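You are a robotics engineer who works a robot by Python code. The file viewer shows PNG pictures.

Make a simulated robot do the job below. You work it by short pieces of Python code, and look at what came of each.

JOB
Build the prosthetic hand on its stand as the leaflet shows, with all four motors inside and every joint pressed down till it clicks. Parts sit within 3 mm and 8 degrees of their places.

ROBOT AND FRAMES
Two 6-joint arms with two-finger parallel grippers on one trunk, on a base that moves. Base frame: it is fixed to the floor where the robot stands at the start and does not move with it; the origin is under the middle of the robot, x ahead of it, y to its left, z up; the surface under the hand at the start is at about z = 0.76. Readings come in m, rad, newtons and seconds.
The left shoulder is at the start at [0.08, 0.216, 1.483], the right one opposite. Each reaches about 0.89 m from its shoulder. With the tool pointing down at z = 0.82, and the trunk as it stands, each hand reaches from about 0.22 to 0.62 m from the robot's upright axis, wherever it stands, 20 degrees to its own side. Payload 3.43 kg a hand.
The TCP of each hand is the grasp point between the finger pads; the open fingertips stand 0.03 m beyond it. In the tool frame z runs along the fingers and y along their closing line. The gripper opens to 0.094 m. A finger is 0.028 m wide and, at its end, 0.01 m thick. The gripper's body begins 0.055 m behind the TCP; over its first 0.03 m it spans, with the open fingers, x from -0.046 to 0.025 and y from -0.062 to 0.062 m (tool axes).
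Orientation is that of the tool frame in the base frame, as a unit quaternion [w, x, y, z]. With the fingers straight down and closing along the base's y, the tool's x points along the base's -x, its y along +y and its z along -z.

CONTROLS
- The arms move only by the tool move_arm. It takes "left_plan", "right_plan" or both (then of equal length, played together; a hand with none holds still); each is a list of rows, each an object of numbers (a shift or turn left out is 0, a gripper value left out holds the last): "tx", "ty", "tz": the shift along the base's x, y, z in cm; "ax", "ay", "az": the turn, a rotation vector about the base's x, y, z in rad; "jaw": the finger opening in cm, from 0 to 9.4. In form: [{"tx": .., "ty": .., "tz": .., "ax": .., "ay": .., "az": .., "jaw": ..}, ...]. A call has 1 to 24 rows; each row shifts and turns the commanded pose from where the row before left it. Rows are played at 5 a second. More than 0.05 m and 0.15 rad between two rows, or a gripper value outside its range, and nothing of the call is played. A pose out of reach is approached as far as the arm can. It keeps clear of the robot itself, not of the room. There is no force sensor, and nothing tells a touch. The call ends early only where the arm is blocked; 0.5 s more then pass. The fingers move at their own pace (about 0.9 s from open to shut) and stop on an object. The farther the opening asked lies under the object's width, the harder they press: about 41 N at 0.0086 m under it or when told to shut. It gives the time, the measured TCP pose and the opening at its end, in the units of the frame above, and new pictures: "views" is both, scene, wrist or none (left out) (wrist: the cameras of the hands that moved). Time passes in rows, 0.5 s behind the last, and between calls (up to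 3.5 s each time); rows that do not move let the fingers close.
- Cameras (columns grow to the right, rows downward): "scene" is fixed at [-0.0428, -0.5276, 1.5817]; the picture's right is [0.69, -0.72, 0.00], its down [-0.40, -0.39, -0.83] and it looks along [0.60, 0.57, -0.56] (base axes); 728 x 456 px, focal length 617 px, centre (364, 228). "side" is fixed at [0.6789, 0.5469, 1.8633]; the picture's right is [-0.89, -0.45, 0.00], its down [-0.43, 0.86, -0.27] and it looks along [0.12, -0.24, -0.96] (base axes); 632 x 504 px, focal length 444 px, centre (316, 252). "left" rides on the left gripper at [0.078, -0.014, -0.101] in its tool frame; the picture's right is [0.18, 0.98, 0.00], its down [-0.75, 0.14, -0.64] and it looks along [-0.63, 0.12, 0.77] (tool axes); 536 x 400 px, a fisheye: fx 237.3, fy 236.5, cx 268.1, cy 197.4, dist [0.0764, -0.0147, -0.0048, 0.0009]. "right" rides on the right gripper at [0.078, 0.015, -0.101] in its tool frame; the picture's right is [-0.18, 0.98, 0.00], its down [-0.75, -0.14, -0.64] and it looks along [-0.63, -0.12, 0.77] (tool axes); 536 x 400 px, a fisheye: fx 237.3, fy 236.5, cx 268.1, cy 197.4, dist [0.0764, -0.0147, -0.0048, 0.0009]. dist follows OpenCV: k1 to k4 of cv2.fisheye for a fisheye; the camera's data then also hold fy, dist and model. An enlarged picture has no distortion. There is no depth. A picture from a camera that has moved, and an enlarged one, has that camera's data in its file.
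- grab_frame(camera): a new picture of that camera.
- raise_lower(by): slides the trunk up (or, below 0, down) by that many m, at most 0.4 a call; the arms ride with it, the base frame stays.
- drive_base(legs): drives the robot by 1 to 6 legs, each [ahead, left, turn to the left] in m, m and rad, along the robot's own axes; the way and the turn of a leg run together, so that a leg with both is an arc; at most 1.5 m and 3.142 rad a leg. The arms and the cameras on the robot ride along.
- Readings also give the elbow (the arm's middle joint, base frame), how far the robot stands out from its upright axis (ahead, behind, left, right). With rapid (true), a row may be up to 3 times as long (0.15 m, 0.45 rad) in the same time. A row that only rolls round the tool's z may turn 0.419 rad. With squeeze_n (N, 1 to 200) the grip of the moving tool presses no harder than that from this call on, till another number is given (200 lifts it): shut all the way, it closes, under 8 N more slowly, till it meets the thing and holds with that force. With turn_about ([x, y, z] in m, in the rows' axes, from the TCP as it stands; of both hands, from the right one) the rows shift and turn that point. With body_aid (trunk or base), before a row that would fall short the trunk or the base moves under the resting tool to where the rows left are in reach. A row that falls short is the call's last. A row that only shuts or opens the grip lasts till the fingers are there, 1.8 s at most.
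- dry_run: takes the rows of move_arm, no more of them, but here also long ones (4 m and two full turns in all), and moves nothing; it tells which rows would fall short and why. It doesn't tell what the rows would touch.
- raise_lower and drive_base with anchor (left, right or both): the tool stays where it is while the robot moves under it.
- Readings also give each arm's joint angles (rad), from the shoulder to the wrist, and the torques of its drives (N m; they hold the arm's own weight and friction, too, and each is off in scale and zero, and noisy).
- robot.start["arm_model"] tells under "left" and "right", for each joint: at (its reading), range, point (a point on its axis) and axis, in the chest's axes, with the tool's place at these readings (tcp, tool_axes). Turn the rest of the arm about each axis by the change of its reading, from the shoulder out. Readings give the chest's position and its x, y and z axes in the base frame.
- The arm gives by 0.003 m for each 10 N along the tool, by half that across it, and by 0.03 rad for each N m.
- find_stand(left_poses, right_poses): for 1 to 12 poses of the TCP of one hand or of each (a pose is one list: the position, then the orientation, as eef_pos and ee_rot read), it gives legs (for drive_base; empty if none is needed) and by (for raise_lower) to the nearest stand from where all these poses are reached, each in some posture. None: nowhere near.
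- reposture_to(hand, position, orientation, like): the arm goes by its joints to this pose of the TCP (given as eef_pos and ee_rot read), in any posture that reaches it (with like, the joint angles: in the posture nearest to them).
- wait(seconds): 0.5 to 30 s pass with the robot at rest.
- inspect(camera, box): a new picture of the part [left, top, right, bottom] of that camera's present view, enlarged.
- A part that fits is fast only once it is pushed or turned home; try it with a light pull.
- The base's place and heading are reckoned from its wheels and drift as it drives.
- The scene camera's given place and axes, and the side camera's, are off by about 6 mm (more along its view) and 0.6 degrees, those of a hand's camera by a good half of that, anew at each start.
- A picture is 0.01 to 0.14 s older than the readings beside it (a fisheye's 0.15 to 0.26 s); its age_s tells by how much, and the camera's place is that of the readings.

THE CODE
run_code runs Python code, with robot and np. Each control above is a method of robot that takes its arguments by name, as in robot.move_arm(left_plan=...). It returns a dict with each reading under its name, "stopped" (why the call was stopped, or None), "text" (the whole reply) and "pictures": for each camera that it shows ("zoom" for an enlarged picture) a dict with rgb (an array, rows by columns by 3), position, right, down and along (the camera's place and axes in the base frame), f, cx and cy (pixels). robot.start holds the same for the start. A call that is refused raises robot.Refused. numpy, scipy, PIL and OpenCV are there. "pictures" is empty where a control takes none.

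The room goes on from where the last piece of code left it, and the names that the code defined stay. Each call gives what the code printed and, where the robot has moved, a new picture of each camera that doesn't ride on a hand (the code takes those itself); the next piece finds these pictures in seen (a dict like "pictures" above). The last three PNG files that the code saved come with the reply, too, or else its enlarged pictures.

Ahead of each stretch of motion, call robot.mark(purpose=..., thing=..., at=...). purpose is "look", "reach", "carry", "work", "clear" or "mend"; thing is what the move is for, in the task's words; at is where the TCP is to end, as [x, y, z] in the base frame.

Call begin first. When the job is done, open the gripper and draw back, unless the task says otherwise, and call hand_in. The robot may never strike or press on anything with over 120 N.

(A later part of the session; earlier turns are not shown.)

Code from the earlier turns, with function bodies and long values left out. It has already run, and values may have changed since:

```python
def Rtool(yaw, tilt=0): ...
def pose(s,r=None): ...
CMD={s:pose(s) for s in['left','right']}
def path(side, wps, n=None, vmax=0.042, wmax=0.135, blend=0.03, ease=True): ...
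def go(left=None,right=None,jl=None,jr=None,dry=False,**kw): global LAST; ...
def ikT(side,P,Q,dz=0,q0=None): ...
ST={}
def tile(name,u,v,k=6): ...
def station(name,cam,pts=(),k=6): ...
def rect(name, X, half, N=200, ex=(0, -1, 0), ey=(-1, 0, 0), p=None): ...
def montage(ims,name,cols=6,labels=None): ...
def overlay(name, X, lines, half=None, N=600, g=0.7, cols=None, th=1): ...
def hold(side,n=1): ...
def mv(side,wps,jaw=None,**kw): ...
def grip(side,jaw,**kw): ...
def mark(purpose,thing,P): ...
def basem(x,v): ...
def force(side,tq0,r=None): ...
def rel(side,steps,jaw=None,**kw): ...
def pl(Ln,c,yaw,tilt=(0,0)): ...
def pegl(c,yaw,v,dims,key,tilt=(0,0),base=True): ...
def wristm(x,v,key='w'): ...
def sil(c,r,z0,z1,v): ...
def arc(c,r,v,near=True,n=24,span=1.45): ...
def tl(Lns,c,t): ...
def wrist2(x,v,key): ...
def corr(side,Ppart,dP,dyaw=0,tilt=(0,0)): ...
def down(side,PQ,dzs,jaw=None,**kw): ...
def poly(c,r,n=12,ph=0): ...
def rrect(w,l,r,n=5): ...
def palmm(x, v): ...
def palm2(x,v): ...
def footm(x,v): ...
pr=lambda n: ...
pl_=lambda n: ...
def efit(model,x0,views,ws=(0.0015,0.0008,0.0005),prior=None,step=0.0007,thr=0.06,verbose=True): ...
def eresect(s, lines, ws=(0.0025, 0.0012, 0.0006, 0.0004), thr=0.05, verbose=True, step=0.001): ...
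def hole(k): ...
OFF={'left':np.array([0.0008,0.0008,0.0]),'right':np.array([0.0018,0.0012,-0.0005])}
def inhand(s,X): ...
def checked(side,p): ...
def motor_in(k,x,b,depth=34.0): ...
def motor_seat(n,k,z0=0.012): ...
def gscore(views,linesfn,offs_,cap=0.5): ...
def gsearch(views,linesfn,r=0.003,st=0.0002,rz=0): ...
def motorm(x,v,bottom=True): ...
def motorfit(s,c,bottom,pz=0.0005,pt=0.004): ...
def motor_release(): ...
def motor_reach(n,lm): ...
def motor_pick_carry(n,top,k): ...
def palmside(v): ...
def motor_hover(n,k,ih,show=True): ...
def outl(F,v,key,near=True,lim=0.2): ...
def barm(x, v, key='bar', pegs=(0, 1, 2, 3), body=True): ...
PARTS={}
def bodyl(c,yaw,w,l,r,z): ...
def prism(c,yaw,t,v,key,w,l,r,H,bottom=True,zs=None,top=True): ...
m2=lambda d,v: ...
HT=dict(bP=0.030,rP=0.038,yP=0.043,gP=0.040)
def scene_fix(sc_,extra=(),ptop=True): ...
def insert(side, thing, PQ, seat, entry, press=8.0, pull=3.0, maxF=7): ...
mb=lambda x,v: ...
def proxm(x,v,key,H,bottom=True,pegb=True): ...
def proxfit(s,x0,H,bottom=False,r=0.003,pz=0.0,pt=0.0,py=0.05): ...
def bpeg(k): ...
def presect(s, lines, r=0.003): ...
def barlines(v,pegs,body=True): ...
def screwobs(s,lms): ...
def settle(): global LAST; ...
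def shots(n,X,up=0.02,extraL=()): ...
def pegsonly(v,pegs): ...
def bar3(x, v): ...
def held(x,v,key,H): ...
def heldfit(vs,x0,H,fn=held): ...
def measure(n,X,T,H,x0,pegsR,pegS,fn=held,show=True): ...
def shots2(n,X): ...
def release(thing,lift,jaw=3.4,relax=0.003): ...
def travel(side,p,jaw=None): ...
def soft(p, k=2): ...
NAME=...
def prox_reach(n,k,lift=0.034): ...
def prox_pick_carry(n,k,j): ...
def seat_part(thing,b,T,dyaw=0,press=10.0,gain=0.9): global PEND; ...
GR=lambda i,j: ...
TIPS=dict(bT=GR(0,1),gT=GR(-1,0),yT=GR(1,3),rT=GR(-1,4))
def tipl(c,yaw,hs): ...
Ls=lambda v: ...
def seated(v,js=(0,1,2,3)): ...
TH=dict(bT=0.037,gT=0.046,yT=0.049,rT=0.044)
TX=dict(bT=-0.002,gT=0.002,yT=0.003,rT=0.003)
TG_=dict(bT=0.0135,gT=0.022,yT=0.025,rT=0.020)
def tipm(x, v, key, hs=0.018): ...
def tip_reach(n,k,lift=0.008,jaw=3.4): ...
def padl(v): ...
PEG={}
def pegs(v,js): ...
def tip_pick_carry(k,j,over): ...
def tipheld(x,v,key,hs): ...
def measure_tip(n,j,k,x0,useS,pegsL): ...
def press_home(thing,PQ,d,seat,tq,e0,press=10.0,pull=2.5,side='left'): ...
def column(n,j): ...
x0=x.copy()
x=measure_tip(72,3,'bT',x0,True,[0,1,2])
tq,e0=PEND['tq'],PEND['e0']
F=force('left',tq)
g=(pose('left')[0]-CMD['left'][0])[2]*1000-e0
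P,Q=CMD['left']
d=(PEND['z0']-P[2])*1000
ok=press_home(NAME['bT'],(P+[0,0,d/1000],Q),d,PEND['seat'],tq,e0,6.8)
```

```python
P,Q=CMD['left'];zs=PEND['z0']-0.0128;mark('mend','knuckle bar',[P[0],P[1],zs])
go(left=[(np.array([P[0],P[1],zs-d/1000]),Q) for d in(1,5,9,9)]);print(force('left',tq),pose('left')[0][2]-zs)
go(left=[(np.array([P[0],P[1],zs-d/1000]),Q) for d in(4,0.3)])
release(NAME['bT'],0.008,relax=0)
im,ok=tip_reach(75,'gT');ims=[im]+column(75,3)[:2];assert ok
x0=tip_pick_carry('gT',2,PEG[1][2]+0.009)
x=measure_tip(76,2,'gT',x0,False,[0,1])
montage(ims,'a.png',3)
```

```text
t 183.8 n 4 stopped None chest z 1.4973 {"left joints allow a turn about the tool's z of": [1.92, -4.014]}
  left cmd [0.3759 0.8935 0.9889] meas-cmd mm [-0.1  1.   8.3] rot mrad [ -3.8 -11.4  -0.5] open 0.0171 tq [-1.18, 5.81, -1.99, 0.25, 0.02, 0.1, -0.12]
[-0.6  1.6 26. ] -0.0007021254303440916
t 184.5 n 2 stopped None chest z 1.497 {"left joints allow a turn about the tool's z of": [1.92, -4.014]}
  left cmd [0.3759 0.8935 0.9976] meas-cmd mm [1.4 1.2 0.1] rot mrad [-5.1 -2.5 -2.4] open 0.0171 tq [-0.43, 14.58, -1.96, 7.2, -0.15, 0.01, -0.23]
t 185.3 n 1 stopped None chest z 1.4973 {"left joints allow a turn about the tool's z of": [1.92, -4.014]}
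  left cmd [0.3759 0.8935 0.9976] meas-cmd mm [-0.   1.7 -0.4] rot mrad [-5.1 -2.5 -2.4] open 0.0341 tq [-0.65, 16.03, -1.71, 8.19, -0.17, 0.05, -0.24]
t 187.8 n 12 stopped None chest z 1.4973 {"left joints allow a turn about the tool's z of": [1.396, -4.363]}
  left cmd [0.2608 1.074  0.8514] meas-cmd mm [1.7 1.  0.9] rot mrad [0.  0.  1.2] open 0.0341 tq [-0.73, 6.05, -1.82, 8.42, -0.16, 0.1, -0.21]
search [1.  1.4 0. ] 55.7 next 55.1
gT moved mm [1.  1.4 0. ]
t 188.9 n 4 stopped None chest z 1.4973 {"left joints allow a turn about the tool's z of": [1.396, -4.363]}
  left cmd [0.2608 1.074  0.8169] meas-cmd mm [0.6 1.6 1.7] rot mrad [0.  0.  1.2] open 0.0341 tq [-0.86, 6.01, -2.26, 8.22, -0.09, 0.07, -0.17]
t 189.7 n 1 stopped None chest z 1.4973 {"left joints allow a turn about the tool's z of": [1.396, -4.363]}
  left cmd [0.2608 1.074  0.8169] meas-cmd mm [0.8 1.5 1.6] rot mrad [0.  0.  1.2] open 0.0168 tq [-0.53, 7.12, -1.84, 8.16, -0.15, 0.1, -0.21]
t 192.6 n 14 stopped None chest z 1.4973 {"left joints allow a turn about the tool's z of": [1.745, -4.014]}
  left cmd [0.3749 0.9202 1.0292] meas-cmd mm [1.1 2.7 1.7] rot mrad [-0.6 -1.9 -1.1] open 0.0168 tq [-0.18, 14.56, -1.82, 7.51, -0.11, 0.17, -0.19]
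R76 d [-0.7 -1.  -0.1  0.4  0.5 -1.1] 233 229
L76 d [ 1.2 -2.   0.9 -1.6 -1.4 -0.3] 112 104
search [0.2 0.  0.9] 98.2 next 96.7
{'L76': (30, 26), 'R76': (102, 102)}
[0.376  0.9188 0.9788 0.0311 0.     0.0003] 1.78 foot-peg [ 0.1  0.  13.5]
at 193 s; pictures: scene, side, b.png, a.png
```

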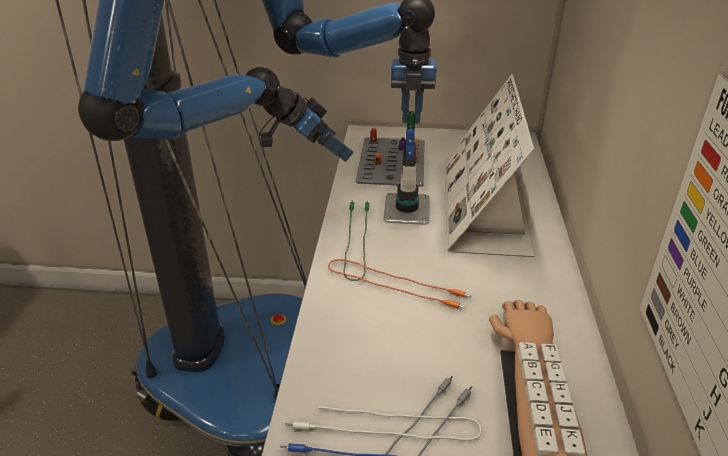

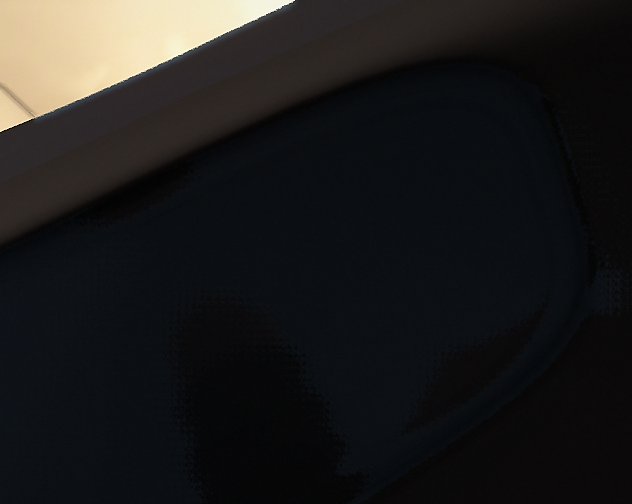

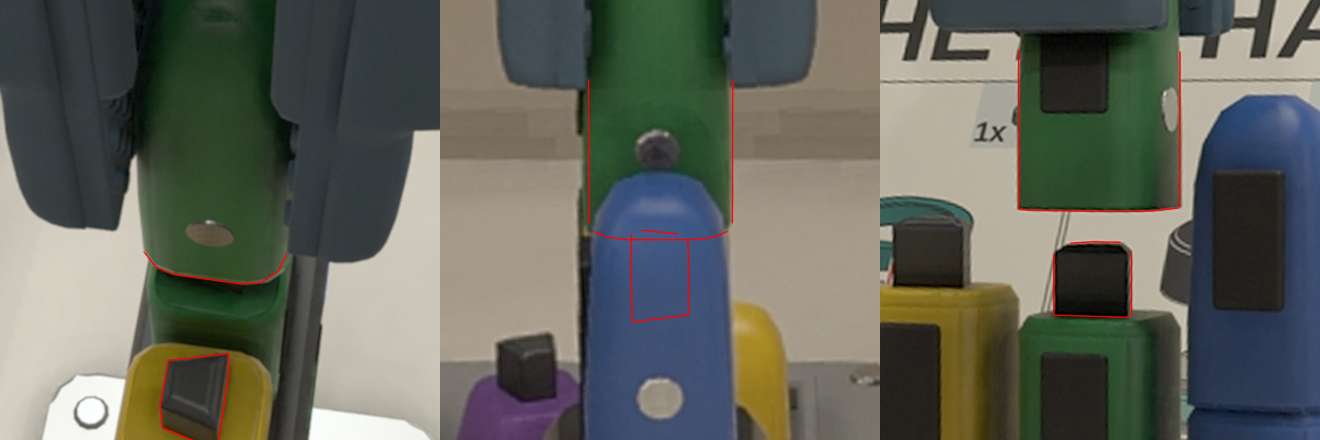

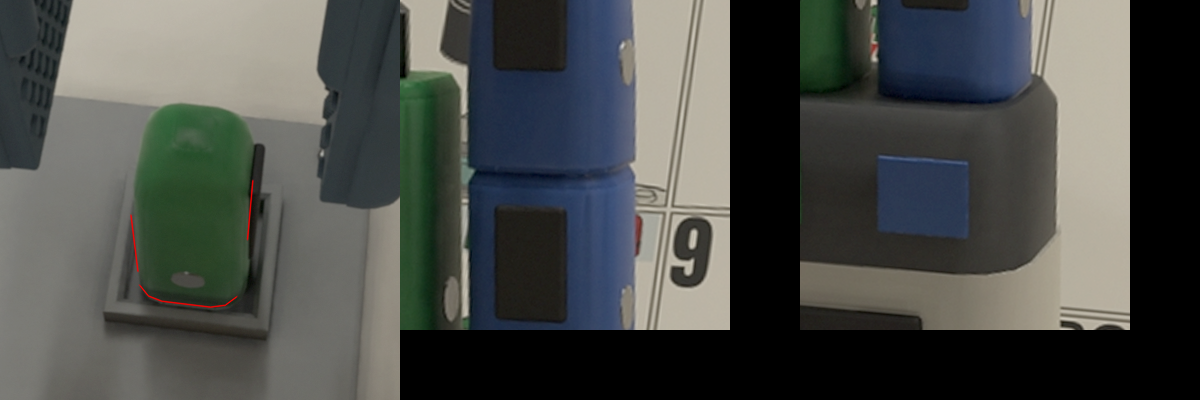

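```python
import inspect as _ins, linecache
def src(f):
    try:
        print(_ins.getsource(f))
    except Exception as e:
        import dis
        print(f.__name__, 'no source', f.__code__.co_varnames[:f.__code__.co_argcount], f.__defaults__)
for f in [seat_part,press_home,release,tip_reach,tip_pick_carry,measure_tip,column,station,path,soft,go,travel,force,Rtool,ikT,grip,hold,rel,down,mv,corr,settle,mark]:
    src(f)
print(x, PEG, TIPS, TH, TX, TG_, HT, OFF)
```

```text
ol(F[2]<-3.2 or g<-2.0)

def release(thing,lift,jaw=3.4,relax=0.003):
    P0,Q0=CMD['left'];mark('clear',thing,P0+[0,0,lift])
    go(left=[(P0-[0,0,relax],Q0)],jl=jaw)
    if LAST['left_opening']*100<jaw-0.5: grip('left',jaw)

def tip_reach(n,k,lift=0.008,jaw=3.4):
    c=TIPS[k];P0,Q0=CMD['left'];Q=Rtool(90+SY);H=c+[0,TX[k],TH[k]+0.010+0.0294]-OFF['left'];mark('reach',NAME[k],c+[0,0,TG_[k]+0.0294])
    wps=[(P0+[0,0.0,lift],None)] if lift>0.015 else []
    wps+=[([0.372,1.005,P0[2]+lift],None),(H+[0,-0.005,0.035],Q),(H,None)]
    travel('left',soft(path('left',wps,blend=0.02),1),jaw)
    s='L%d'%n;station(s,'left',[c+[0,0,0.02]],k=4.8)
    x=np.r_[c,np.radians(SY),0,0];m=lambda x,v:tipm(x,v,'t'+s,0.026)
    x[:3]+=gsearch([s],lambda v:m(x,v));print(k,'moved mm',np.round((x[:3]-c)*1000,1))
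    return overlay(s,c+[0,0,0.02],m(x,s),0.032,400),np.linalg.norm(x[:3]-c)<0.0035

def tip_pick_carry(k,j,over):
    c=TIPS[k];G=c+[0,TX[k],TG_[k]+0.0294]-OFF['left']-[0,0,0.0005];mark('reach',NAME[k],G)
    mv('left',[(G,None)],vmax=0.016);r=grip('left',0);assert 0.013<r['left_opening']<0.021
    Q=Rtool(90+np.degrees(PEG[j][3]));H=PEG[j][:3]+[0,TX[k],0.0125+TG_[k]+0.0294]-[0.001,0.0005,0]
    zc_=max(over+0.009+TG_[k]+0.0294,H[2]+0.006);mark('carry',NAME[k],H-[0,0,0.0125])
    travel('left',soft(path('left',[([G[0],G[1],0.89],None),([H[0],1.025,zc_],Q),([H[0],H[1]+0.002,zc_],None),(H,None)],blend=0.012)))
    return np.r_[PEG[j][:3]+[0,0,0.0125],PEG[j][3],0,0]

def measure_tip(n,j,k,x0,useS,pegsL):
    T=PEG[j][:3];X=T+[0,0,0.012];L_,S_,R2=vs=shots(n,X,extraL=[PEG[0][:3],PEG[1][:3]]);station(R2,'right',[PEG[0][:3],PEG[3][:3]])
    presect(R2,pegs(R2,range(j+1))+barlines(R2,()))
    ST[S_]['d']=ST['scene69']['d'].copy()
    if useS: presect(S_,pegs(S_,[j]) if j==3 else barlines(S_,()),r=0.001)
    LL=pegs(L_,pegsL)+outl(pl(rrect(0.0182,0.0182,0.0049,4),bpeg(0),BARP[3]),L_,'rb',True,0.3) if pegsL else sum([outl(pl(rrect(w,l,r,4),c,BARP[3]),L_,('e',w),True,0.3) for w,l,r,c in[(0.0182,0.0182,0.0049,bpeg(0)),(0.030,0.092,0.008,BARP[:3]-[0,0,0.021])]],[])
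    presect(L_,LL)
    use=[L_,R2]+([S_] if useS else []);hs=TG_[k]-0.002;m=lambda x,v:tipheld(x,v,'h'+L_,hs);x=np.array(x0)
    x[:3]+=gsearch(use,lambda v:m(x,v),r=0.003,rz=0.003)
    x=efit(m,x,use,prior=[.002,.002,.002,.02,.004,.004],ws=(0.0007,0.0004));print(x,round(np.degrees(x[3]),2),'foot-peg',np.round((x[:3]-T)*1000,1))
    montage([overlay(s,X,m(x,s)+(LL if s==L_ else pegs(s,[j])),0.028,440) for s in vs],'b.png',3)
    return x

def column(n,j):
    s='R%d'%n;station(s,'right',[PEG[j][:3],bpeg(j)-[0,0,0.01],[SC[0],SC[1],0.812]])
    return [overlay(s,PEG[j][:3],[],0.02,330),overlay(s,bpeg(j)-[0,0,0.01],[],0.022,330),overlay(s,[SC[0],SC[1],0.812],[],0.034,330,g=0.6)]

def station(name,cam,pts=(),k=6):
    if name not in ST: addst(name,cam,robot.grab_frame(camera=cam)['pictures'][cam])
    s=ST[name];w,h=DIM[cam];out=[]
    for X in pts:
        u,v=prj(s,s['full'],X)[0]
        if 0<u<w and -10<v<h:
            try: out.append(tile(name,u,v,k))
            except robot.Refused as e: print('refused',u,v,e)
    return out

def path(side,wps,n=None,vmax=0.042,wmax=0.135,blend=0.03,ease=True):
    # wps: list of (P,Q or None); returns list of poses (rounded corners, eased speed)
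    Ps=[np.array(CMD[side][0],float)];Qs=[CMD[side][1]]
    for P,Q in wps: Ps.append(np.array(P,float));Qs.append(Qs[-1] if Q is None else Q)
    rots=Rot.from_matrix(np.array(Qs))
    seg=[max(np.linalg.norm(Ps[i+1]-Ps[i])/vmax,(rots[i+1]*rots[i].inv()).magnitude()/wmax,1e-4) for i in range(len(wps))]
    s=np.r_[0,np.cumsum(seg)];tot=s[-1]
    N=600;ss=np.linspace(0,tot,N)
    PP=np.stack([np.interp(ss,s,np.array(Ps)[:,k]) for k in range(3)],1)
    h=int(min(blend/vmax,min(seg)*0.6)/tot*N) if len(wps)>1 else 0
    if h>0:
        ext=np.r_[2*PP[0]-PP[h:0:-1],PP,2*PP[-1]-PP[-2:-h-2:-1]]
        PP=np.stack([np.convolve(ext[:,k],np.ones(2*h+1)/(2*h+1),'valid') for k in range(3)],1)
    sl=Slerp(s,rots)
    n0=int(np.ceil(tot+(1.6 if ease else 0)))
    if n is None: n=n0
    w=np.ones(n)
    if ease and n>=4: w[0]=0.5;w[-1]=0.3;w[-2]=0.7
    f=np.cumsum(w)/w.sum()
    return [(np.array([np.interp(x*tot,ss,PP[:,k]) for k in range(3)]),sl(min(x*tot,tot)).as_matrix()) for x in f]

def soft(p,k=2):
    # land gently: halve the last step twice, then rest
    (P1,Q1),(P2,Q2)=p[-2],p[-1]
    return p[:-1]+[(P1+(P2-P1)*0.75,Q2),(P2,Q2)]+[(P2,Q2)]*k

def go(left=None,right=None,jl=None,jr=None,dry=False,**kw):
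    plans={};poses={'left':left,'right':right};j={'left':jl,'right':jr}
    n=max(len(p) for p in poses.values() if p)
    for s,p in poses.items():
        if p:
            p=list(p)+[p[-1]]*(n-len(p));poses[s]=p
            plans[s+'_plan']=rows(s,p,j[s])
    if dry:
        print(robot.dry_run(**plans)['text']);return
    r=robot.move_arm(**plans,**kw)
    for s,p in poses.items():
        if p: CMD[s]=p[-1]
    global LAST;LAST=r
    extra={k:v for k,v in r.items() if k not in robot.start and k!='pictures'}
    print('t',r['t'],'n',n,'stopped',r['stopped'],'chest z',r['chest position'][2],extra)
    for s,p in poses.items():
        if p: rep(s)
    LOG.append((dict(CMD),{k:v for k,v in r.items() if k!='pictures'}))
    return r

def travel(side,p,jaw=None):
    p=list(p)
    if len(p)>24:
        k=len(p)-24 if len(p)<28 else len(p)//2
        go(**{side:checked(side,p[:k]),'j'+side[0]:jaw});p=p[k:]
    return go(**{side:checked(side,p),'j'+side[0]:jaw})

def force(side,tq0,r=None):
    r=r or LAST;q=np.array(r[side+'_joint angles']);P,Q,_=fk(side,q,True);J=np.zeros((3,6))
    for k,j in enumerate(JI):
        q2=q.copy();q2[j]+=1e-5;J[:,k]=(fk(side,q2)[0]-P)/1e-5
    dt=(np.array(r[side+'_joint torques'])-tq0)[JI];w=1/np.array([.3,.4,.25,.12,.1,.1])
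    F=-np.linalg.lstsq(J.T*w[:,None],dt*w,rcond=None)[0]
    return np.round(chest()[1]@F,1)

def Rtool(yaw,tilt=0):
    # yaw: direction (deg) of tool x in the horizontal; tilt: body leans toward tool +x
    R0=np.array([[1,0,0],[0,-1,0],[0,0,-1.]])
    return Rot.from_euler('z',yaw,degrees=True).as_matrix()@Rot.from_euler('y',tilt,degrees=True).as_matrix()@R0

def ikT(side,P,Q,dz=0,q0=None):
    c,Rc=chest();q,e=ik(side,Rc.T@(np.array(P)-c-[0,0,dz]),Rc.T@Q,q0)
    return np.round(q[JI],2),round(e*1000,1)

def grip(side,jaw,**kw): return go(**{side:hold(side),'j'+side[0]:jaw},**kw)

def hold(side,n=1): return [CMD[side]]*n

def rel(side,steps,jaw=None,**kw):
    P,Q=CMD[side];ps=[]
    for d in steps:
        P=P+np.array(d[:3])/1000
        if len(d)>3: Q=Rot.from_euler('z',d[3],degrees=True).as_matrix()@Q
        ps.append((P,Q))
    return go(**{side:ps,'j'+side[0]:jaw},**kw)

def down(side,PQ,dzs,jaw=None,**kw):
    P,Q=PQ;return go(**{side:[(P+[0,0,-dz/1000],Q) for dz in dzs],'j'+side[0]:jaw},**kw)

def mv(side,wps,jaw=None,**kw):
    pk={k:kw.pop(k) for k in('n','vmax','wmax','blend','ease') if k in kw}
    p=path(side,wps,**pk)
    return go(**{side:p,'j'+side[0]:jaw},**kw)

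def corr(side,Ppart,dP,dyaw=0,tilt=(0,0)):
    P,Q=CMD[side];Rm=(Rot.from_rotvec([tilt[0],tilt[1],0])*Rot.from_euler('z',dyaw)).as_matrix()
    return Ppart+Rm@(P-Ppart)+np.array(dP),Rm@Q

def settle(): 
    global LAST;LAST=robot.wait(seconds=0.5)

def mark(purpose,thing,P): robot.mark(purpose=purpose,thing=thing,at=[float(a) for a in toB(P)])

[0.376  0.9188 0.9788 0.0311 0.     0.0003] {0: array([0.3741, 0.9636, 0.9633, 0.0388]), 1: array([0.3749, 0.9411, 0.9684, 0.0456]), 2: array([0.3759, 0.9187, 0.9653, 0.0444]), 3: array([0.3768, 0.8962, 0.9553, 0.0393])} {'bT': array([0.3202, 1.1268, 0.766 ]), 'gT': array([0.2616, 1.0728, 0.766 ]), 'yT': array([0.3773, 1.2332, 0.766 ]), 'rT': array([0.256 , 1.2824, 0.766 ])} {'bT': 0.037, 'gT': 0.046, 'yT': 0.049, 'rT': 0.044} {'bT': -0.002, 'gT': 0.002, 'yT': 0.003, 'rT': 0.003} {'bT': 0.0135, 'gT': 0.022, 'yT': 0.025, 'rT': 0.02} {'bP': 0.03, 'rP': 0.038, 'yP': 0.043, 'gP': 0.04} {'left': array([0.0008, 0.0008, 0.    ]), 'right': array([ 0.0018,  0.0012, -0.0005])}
at 193 s; pictures: none, as the robot has not moved
```

```python
ok=seat_part(NAME['gT'],x[:3],PEG[2][:3],press=10);print(ok)
montage(column(77,2),'a.png',3)
```

```text
t 193.5 n 3 stopped None chest z 1.4963 {"left joints allow a turn about the tool's z of": [1.745, -4.014]}
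  left cmd [0.3748 0.9202 1.0197] meas-cmd mm [-0.4  0.6  4.3] rot mrad [-1.3 -3.8 -1.1] open 0.0168 tq [-1.17, 12.84, -1.93, 5.51, 0.02, 0.22, -0.18]
entered: F [0.1 1.5 5.8] give 2.6
STUCK at the entry
False
at 194 s; pictures: scene, side, a.png
```

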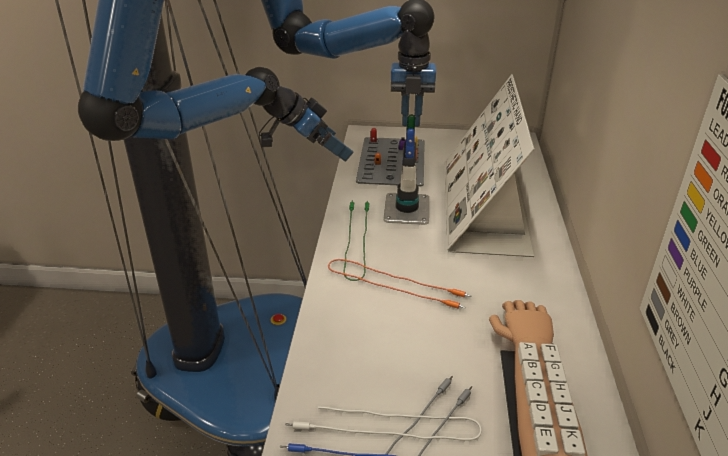

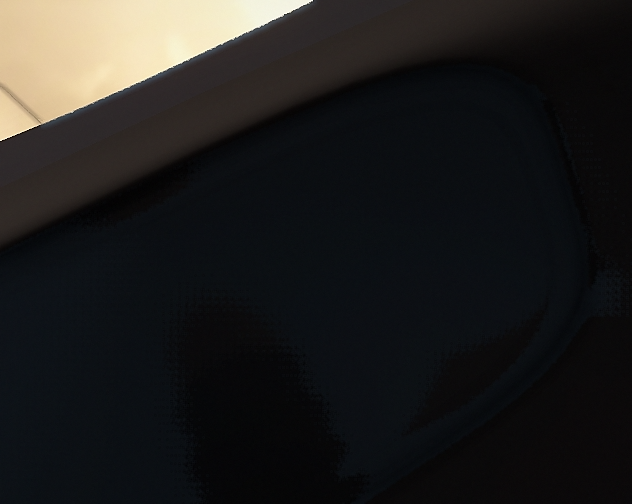

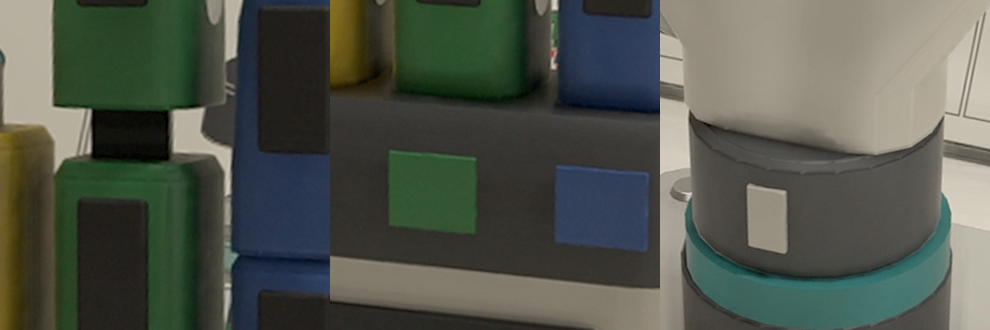

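```python
x2=measure_tip(78,2,'gT',np.r_[PEG[2][:3]+[0,0,0.0068],PEG[2][3],0,0],False,[0,1]);print(PEND)
```

```text
R78 d [-0.1 -2.2 -0.5 -0.4  1.  -3.1] 229 222
L78 d [ 0.5 -1.9  0.9 -1.3 -0.6 -0.3] 112 102
search [ 0.4  0.2 -0.6] 93.7 next 91.2
{'L78': (32, 28), 'R78': (101, 94)}
[0.3762 0.9189 0.9716 0.0309 0.0006 0.0005] 1.77 foot-peg [0.3 0.2 6.3]
{'tq': array([-0.18, 14.56, -1.82,  7.51, -0.11,  0.17, -0.19]), 'e0': np.float64(1.7131041827067595), 'seat': np.float64(13.496623905878135), 'z0': np.float64(1.0291868958172932), 'thing': 'green fingertip'}
at 194 s; pictures: b.png
```

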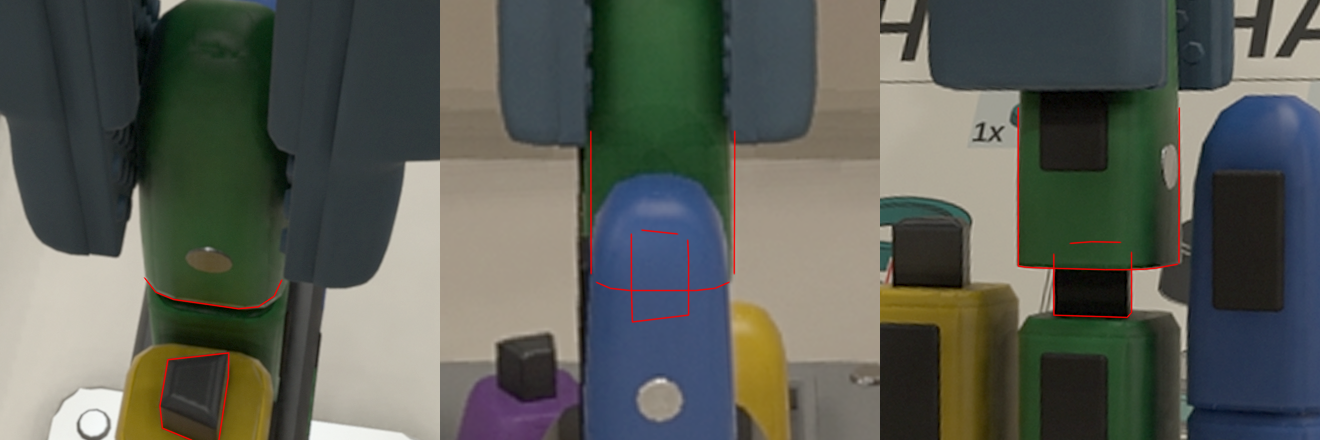

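```python
P,Q=CMD['left'];d0=(PEND['z0']-P[2])*1000
PQ=(np.array([P[0]-0.0002,P[1]-0.0001,PEND['z0']]),Q)
ok=press_home(NAME['gT'],PQ,d0,PEND['seat'],PEND['tq'],PEND['e0'],press=10);print(ok)
montage(column(79,2),'a.png',3)
```

```text
t 194.6 n 5 stopped None chest z 1.4978 {"left joints allow a turn about the tool's z of": [1.745, -4.014]}
  left cmd [0.3746 0.9201 1.0057] meas-cmd mm [ 0.4  2.  11.6] rot mrad [ -1.2 -10.1  -1.1] open 0.0168 tq [-1.34, 3.98, -1.69, -1.83, 0.58, 0.55, -0.16]
pressed: F [-1.   3.8 29.5] give 9.9 -> rests at descent 13.6 of 13.5
t 195.6 n 4 stopped None chest z 1.4972 {"left joints allow a turn about the tool's z of": [1.745, -4.014]}
  left cmd [0.3746 0.9201 1.0181] meas-cmd mm [ 0.4  1.  -0.2] rot mrad [-2.5 -1.3 -1.1] open 0.0168 tq [-0.87, 15.02, -2.16, 8.82, -0.09, 0.0, -0.24]
pulled: F [ 1.3  0.3 -3.7] give -2.0
True
at 196 s; pictures: scene, side, a.png
```

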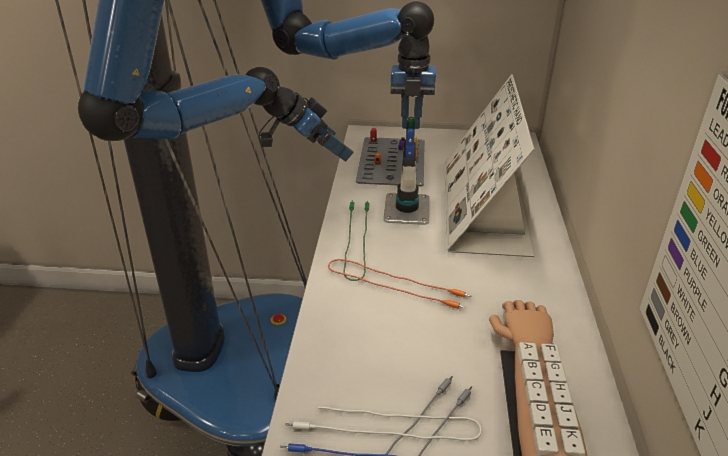

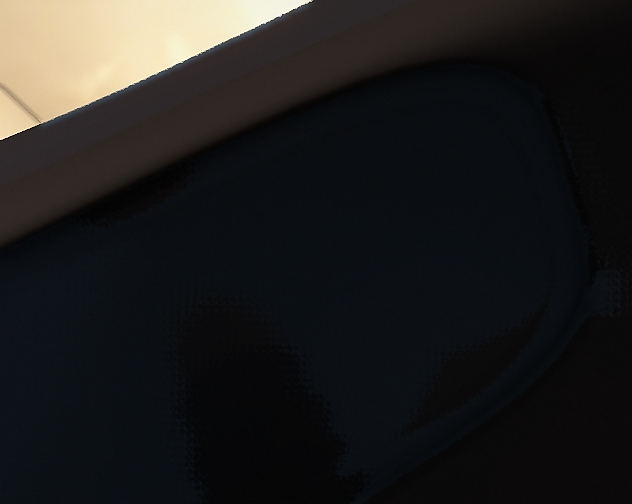

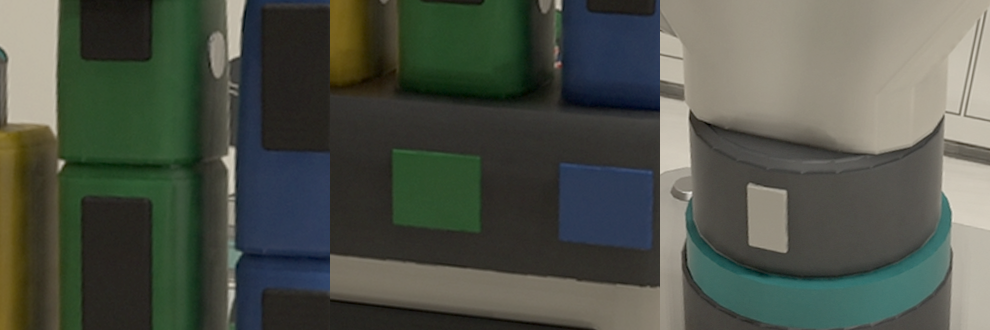

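```python
release(NAME['gT'],0.008)
im,okk=tip_reach(80,'yT');print(okk)
montage([im],'a.png',1)
```

```text
t 196.4 n 1 stopped None chest z 1.4973 {"left joints allow a turn about the tool's z of": [1.745, -4.014]}
  left cmd [0.3746 0.9201 1.0151] meas-cmd mm [0.2 1.1 1.3] rot mrad [-2.5 -1.3 -1.1] open 0.0337 tq [-0.72, 15.4, -2.03, 8.63, -0.09, 0.02, -0.25]
t 199.4 n 13 stopped None chest z 1.4973 {"left joints allow a turn about the tool's z of": [1.047, -4.887]}
  left cmd [0.3765 1.2354 0.8544] meas-cmd mm [1.7 1.7 1.6] rot mrad [-4.4 -0.6 -0.7] open 0.0337 tq [-0.79, 14.29, -1.49, 7.71, -0.12, 0.12, -0.18]
search [-0.2 -0.6  0. ] 63.2 next 62.7
yT moved mm [-0.2 -0.6  0. ]
True
at 199 s; pictures: scene, side, a.png
```

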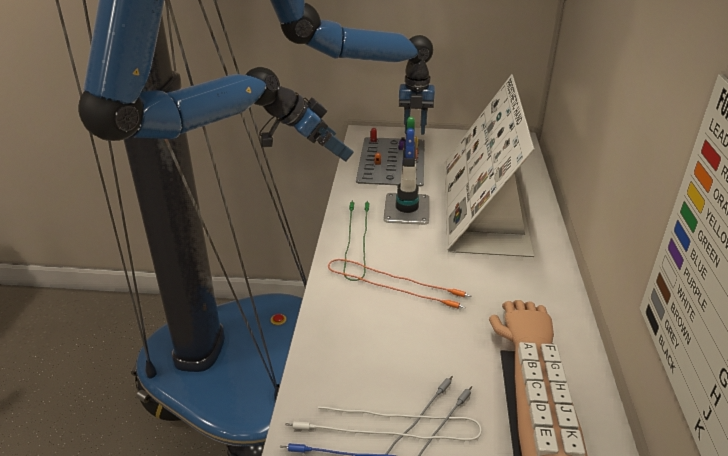

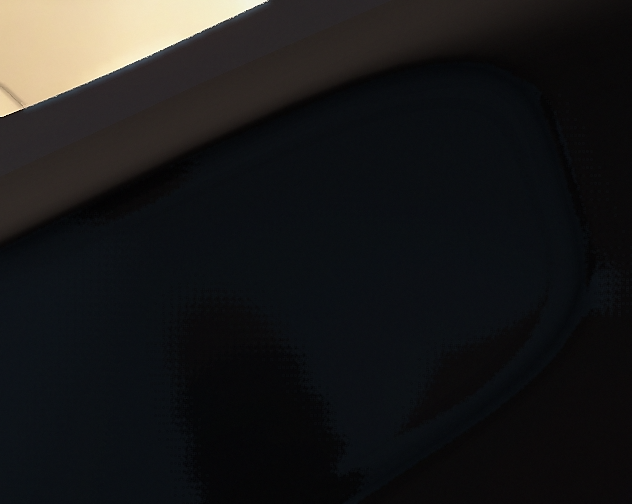

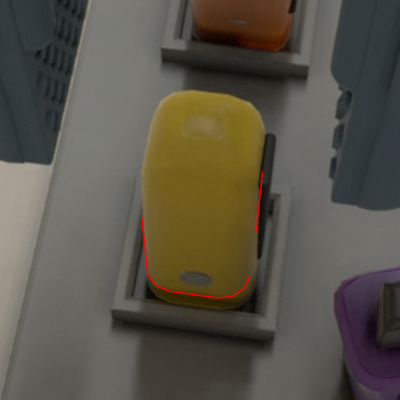

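```python
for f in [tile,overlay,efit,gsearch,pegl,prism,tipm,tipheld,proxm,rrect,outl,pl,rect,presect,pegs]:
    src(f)
print(PARTS, list(ST.keys()))
station('L80','left',[PARTS['pu'][:3],PARTS['oP'][:3],[0.279,1.153,0.78]],k=4)
montage([overlay('L80',PARTS['pu'][:3]+[0.01,-0.005,-0.005],[],0.04,600),overlay('L80',PARTS['oP'][:3]-[0,0,0.012],[],0.03,600)],'a.png',2)
```

```text
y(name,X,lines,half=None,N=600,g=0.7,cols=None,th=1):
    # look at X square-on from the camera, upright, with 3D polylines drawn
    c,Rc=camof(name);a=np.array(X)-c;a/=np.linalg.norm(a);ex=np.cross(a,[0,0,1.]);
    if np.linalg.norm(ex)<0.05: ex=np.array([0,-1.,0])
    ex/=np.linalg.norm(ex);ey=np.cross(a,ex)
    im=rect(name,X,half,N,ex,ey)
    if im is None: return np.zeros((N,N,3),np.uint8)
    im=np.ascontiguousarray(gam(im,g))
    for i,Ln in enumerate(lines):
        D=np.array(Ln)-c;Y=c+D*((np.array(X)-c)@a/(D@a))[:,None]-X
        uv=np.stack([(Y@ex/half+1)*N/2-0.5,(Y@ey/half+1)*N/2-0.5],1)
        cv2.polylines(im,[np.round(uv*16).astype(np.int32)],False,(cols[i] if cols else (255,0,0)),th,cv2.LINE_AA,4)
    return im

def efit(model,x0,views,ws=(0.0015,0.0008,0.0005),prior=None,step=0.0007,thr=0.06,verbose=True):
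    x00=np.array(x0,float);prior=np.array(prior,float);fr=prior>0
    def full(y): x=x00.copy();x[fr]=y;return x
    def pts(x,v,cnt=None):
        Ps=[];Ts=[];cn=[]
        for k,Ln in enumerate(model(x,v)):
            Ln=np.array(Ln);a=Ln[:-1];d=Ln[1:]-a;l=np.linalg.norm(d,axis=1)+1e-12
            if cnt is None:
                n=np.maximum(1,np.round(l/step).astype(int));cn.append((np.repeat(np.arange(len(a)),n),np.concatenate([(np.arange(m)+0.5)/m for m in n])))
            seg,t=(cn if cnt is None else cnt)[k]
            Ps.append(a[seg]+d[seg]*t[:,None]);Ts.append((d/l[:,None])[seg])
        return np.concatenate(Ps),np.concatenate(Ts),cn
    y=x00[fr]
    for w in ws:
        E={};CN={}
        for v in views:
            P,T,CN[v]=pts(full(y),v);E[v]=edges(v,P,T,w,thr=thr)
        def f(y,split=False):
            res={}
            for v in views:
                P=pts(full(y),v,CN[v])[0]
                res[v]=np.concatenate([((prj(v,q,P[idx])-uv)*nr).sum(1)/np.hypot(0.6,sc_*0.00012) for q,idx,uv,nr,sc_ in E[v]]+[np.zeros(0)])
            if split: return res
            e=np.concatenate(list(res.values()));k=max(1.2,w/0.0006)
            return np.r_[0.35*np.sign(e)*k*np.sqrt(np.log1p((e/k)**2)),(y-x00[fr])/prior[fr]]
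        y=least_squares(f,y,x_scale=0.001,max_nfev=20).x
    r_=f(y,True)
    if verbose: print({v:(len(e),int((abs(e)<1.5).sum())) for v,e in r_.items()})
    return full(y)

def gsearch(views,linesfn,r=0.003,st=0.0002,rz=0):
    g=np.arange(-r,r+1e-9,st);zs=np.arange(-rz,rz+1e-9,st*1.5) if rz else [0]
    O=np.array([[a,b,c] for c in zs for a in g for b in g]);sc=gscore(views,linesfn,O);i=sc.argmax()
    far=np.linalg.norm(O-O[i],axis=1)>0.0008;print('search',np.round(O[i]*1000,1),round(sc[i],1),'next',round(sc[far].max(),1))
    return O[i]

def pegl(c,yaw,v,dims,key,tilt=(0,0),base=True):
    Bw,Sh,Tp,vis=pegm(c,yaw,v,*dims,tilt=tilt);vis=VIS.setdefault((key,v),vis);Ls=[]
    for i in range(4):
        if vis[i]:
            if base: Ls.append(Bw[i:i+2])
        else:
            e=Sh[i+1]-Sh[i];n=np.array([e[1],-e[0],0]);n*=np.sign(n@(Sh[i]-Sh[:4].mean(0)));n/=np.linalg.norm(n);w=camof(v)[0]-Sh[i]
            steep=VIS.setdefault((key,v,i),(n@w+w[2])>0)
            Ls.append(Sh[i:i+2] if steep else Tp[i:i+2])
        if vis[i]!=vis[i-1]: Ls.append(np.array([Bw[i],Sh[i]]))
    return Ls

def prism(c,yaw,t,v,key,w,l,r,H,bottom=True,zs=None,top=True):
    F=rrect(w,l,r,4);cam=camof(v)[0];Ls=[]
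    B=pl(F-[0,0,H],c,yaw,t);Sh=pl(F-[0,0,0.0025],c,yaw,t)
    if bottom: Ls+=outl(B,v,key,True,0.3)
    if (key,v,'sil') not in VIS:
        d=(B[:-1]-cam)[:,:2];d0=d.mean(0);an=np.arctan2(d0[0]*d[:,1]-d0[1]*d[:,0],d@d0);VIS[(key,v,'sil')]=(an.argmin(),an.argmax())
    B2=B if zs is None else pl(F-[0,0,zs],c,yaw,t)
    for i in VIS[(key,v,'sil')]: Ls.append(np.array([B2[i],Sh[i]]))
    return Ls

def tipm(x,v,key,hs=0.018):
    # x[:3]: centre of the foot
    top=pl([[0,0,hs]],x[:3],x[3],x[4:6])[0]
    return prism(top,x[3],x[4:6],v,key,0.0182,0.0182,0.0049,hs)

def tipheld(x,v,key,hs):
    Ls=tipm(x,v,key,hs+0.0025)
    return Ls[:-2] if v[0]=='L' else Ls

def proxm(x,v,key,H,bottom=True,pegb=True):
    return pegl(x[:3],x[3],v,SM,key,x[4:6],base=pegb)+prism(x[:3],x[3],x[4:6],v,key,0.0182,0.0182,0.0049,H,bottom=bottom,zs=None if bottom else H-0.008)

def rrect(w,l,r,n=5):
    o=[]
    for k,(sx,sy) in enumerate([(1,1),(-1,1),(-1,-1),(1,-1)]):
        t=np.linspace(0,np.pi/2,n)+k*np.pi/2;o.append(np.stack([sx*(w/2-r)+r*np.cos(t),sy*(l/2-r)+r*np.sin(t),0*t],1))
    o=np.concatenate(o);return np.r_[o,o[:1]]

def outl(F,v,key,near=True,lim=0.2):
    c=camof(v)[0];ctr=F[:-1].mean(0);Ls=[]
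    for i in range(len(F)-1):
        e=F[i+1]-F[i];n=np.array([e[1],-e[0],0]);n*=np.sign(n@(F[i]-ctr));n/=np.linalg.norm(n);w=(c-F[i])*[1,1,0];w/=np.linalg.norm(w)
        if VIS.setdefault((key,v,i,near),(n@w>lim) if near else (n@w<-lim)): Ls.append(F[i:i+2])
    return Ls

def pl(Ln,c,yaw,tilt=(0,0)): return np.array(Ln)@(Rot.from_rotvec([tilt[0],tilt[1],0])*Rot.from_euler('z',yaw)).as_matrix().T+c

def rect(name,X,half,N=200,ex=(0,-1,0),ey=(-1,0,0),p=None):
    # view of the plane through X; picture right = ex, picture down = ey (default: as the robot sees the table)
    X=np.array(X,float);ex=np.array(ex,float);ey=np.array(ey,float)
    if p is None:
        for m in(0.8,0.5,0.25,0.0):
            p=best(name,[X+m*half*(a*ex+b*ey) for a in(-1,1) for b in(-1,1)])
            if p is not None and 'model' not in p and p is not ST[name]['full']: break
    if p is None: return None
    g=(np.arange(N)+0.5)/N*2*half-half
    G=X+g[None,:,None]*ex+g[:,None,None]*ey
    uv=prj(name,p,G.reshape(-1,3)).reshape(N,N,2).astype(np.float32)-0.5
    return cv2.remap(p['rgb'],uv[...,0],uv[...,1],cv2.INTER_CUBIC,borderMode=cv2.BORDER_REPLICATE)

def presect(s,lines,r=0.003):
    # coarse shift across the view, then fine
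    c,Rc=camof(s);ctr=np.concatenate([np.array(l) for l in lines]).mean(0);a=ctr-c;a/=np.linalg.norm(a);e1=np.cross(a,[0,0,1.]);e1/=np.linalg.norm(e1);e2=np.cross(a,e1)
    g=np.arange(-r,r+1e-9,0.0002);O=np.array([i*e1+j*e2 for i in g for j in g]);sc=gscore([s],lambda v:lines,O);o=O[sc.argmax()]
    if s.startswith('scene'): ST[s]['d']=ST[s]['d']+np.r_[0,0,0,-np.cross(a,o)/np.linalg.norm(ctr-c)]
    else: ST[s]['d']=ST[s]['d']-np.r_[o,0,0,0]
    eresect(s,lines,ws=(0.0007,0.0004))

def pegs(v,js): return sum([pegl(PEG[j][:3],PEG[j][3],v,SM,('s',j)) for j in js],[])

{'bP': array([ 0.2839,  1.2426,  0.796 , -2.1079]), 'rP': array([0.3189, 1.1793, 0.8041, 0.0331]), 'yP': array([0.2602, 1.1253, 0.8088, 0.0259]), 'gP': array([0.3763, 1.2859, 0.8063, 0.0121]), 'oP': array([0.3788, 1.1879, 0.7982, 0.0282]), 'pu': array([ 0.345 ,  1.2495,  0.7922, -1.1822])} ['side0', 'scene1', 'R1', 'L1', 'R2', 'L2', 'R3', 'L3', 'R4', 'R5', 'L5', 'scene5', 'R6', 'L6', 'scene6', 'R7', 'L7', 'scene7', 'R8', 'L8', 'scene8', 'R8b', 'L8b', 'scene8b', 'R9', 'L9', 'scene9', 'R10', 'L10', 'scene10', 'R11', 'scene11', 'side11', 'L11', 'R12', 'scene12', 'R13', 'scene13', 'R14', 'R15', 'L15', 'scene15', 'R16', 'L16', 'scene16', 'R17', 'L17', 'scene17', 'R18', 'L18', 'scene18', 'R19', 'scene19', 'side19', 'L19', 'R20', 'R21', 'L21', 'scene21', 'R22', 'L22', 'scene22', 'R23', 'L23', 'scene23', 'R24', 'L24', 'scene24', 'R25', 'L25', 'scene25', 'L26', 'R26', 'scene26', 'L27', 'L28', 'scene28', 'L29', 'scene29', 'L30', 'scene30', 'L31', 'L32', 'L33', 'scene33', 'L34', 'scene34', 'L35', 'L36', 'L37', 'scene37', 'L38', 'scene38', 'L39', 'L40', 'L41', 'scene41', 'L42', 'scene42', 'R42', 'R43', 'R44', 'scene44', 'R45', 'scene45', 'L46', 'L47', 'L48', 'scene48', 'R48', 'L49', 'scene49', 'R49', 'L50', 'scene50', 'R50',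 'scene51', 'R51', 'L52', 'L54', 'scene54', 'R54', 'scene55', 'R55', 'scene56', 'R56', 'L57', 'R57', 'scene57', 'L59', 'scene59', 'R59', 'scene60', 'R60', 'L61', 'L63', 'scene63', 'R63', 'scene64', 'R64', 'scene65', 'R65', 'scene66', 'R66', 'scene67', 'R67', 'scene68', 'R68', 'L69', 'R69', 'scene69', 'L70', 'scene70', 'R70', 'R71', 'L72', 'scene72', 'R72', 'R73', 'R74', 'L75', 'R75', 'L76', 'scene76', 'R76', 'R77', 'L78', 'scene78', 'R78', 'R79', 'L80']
at 199 s; pictures: a.png
```

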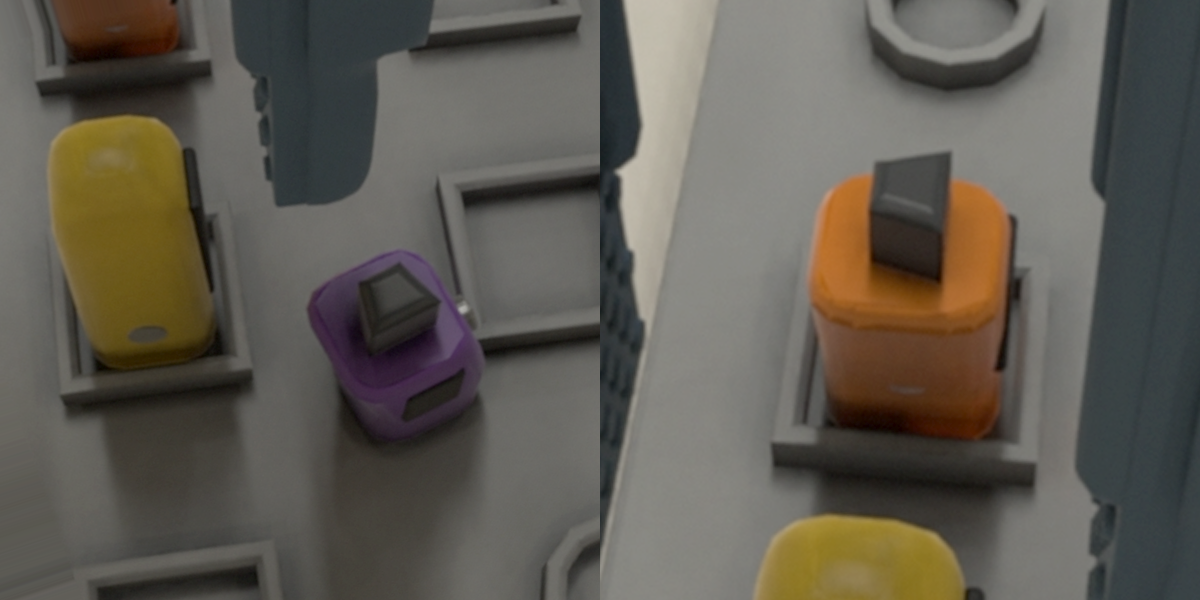

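```python
TG_['yT']=0.029;k='yT';j=1
c=TIPS[k];G=c+[0,TX[k],TG_[k]+0.0294]-OFF['left']-[0,0,0.0005];mark('reach',NAME[k],G)
P0,Q0=CMD['left']
p=[(P0+(G-P0)*f,Q0) for f in (0.15,0.4,0.7,0.92,1.0)]
go(left=p,jl=2.7)
station('L81','left',[c+[-0.015,0.008,0.02]],k=4.8)
montage([overlay('L81',c+[-0.015,0.008,0.02],[],0.035,600)],'a.png',1)
```

```text
t 200.8 n 5 stopped None chest z 1.4973 {"left joints allow a turn about the tool's z of": [1.047, -4.887]}
  left cmd [0.3765 1.2354 0.8239] meas-cmd mm [-0.5  1.5  0.8] rot mrad [-4.4 -0.6 -0.7] open 0.0266 tq [-0.69, 15.75, -1.76, 7.53, -0.14, 0.16, -0.21]
at 201 s; pictures: scene, side, a.png
```

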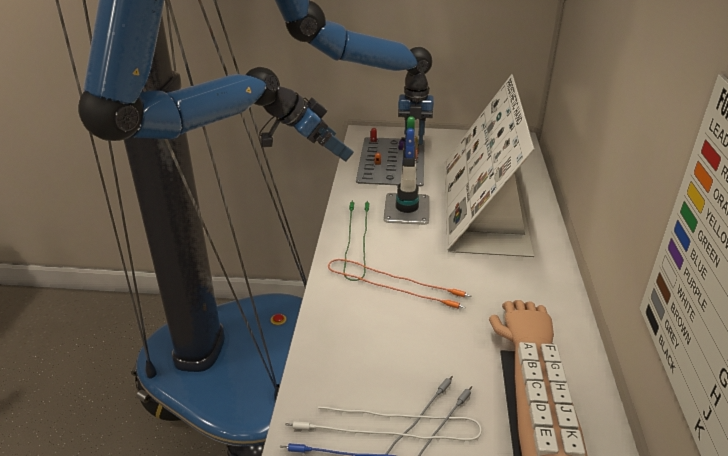

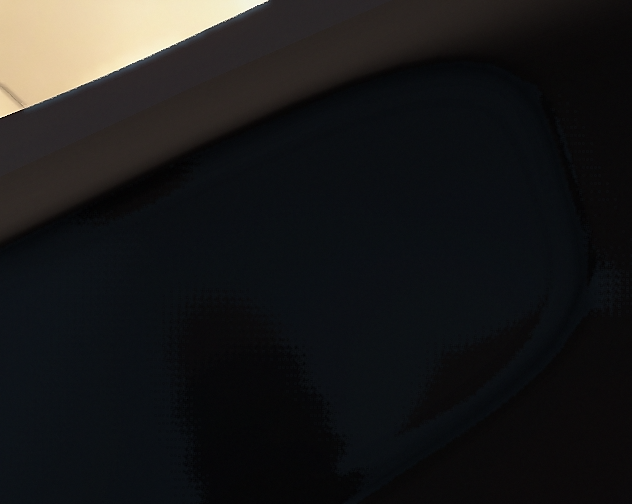

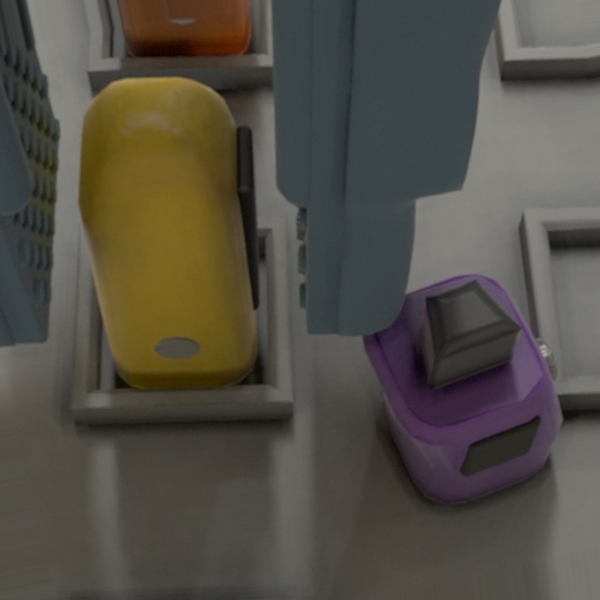

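```python
r=grip('left',0);assert 0.013<r['left_opening']<0.021
def tip_carry(k,j,over):
    G=CMD['left'][0]
    Q=Rtool(90+np.degrees(PEG[j][3]));H=PEG[j][:3]+[0,TX[k],0.0125+TG_[k]+0.0294]-[0.001,0.0005,0]
    zc_=max(over+0.009+TG_[k]+0.0294,H[2]+0.006);mark('carry',NAME[k],H-[0,0,0.0125])
    travel('left',soft(path('left',[([G[0],G[1],0.89],None),([H[0],1.025,zc_],Q),([H[0],H[1]+0.002,zc_],None),(H,None)],blend=0.012)))
    return np.r_[PEG[j][:3]+[0,0,0.0125],PEG[j][3],0,0]
x0=tip_carry('yT',1,PEG[0][2]+0.009)
x=measure_tip(82,1,'yT',x0,False,[0])
```

```text
t 201.5 n 1 stopped None chest z 1.4973 {"left joints allow a turn about the tool's z of": [1.047, -4.887]}
  left cmd [0.3765 1.2354 0.8239] meas-cmd mm [-0.3  1.5  0.5] rot mrad [-4.4 -0.6 -0.7] open 0.0164 tq [-0.82, 15.26, -1.75, 7.89, -0.13, 0.06, -0.21]
t 204.9 n 15 stopped None chest z 1.4973 {"left joints allow a turn about the tool's z of": [1.745, -4.014]}
  left cmd [0.3739 0.9436 1.0393] meas-cmd mm [-1.   2.4 -0.3] rot mrad [-4.4 -0.6 -2.3] open 0.0164 tq [-0.66, 15.23, -2.39, 8.2, -0.12, -0.01, -0.19]
R82 d [ 0.2 -2.  -0.5  0.   1.  -3.1] 193 188
L82 d [ 2.3 -0.1  0.3  0.3 -2.4  0.7] 69 67
search [ 0.4  0.6 -0. ] 113.8 next 111.3
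{'L82': (31, 27), 'R82': (122, 117)}
[0.3752 0.9417 0.9809 0.0392 0.0004 0.0003] 2.25 foot-peg [ 0.3  0.6 12.5]
at 205 s; pictures: scene, side, b.png
```

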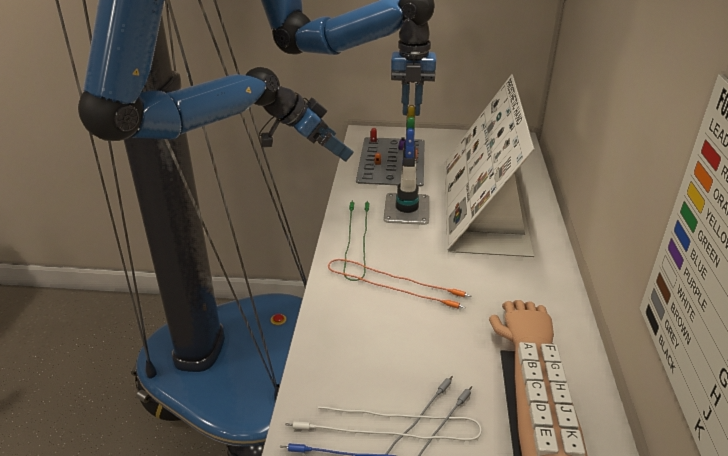

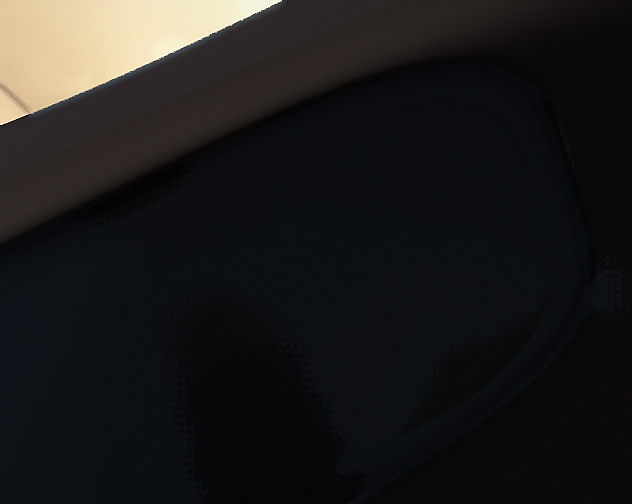

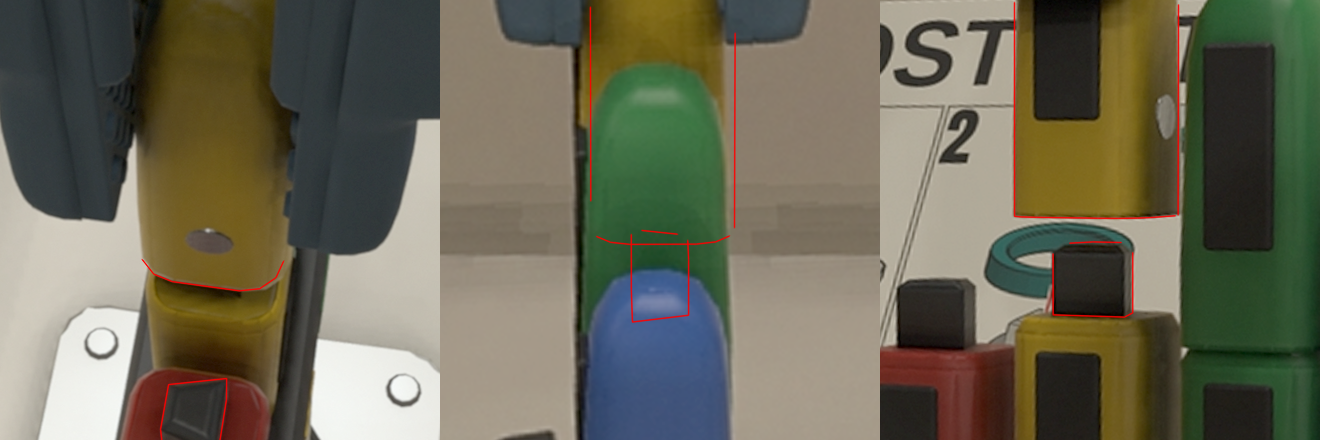

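```python
ok=seat_part(NAME['yT'],x[:3],PEG[1][:3],press=10);print(ok)
montage(column(83,1),'a.png',3)
```

```text
t 205.8 n 3 stopped None chest z 1.4974 {"left joints allow a turn about the tool's z of": [1.745, -4.014]}
  left cmd [0.3736 0.9431 1.0307] meas-cmd mm [-0.8  1.2  3.2] rot mrad [-5.1 -2.5 -2.3] open 0.0165 tq [-1.07, 13.11, -2.08, 7.23, 0.25, 0.16, -0.28]
entered: F [-0.   1.6  4.4] give 3.4
STUCK at the entry
False
at 206 s; pictures: scene, side, a.png
```

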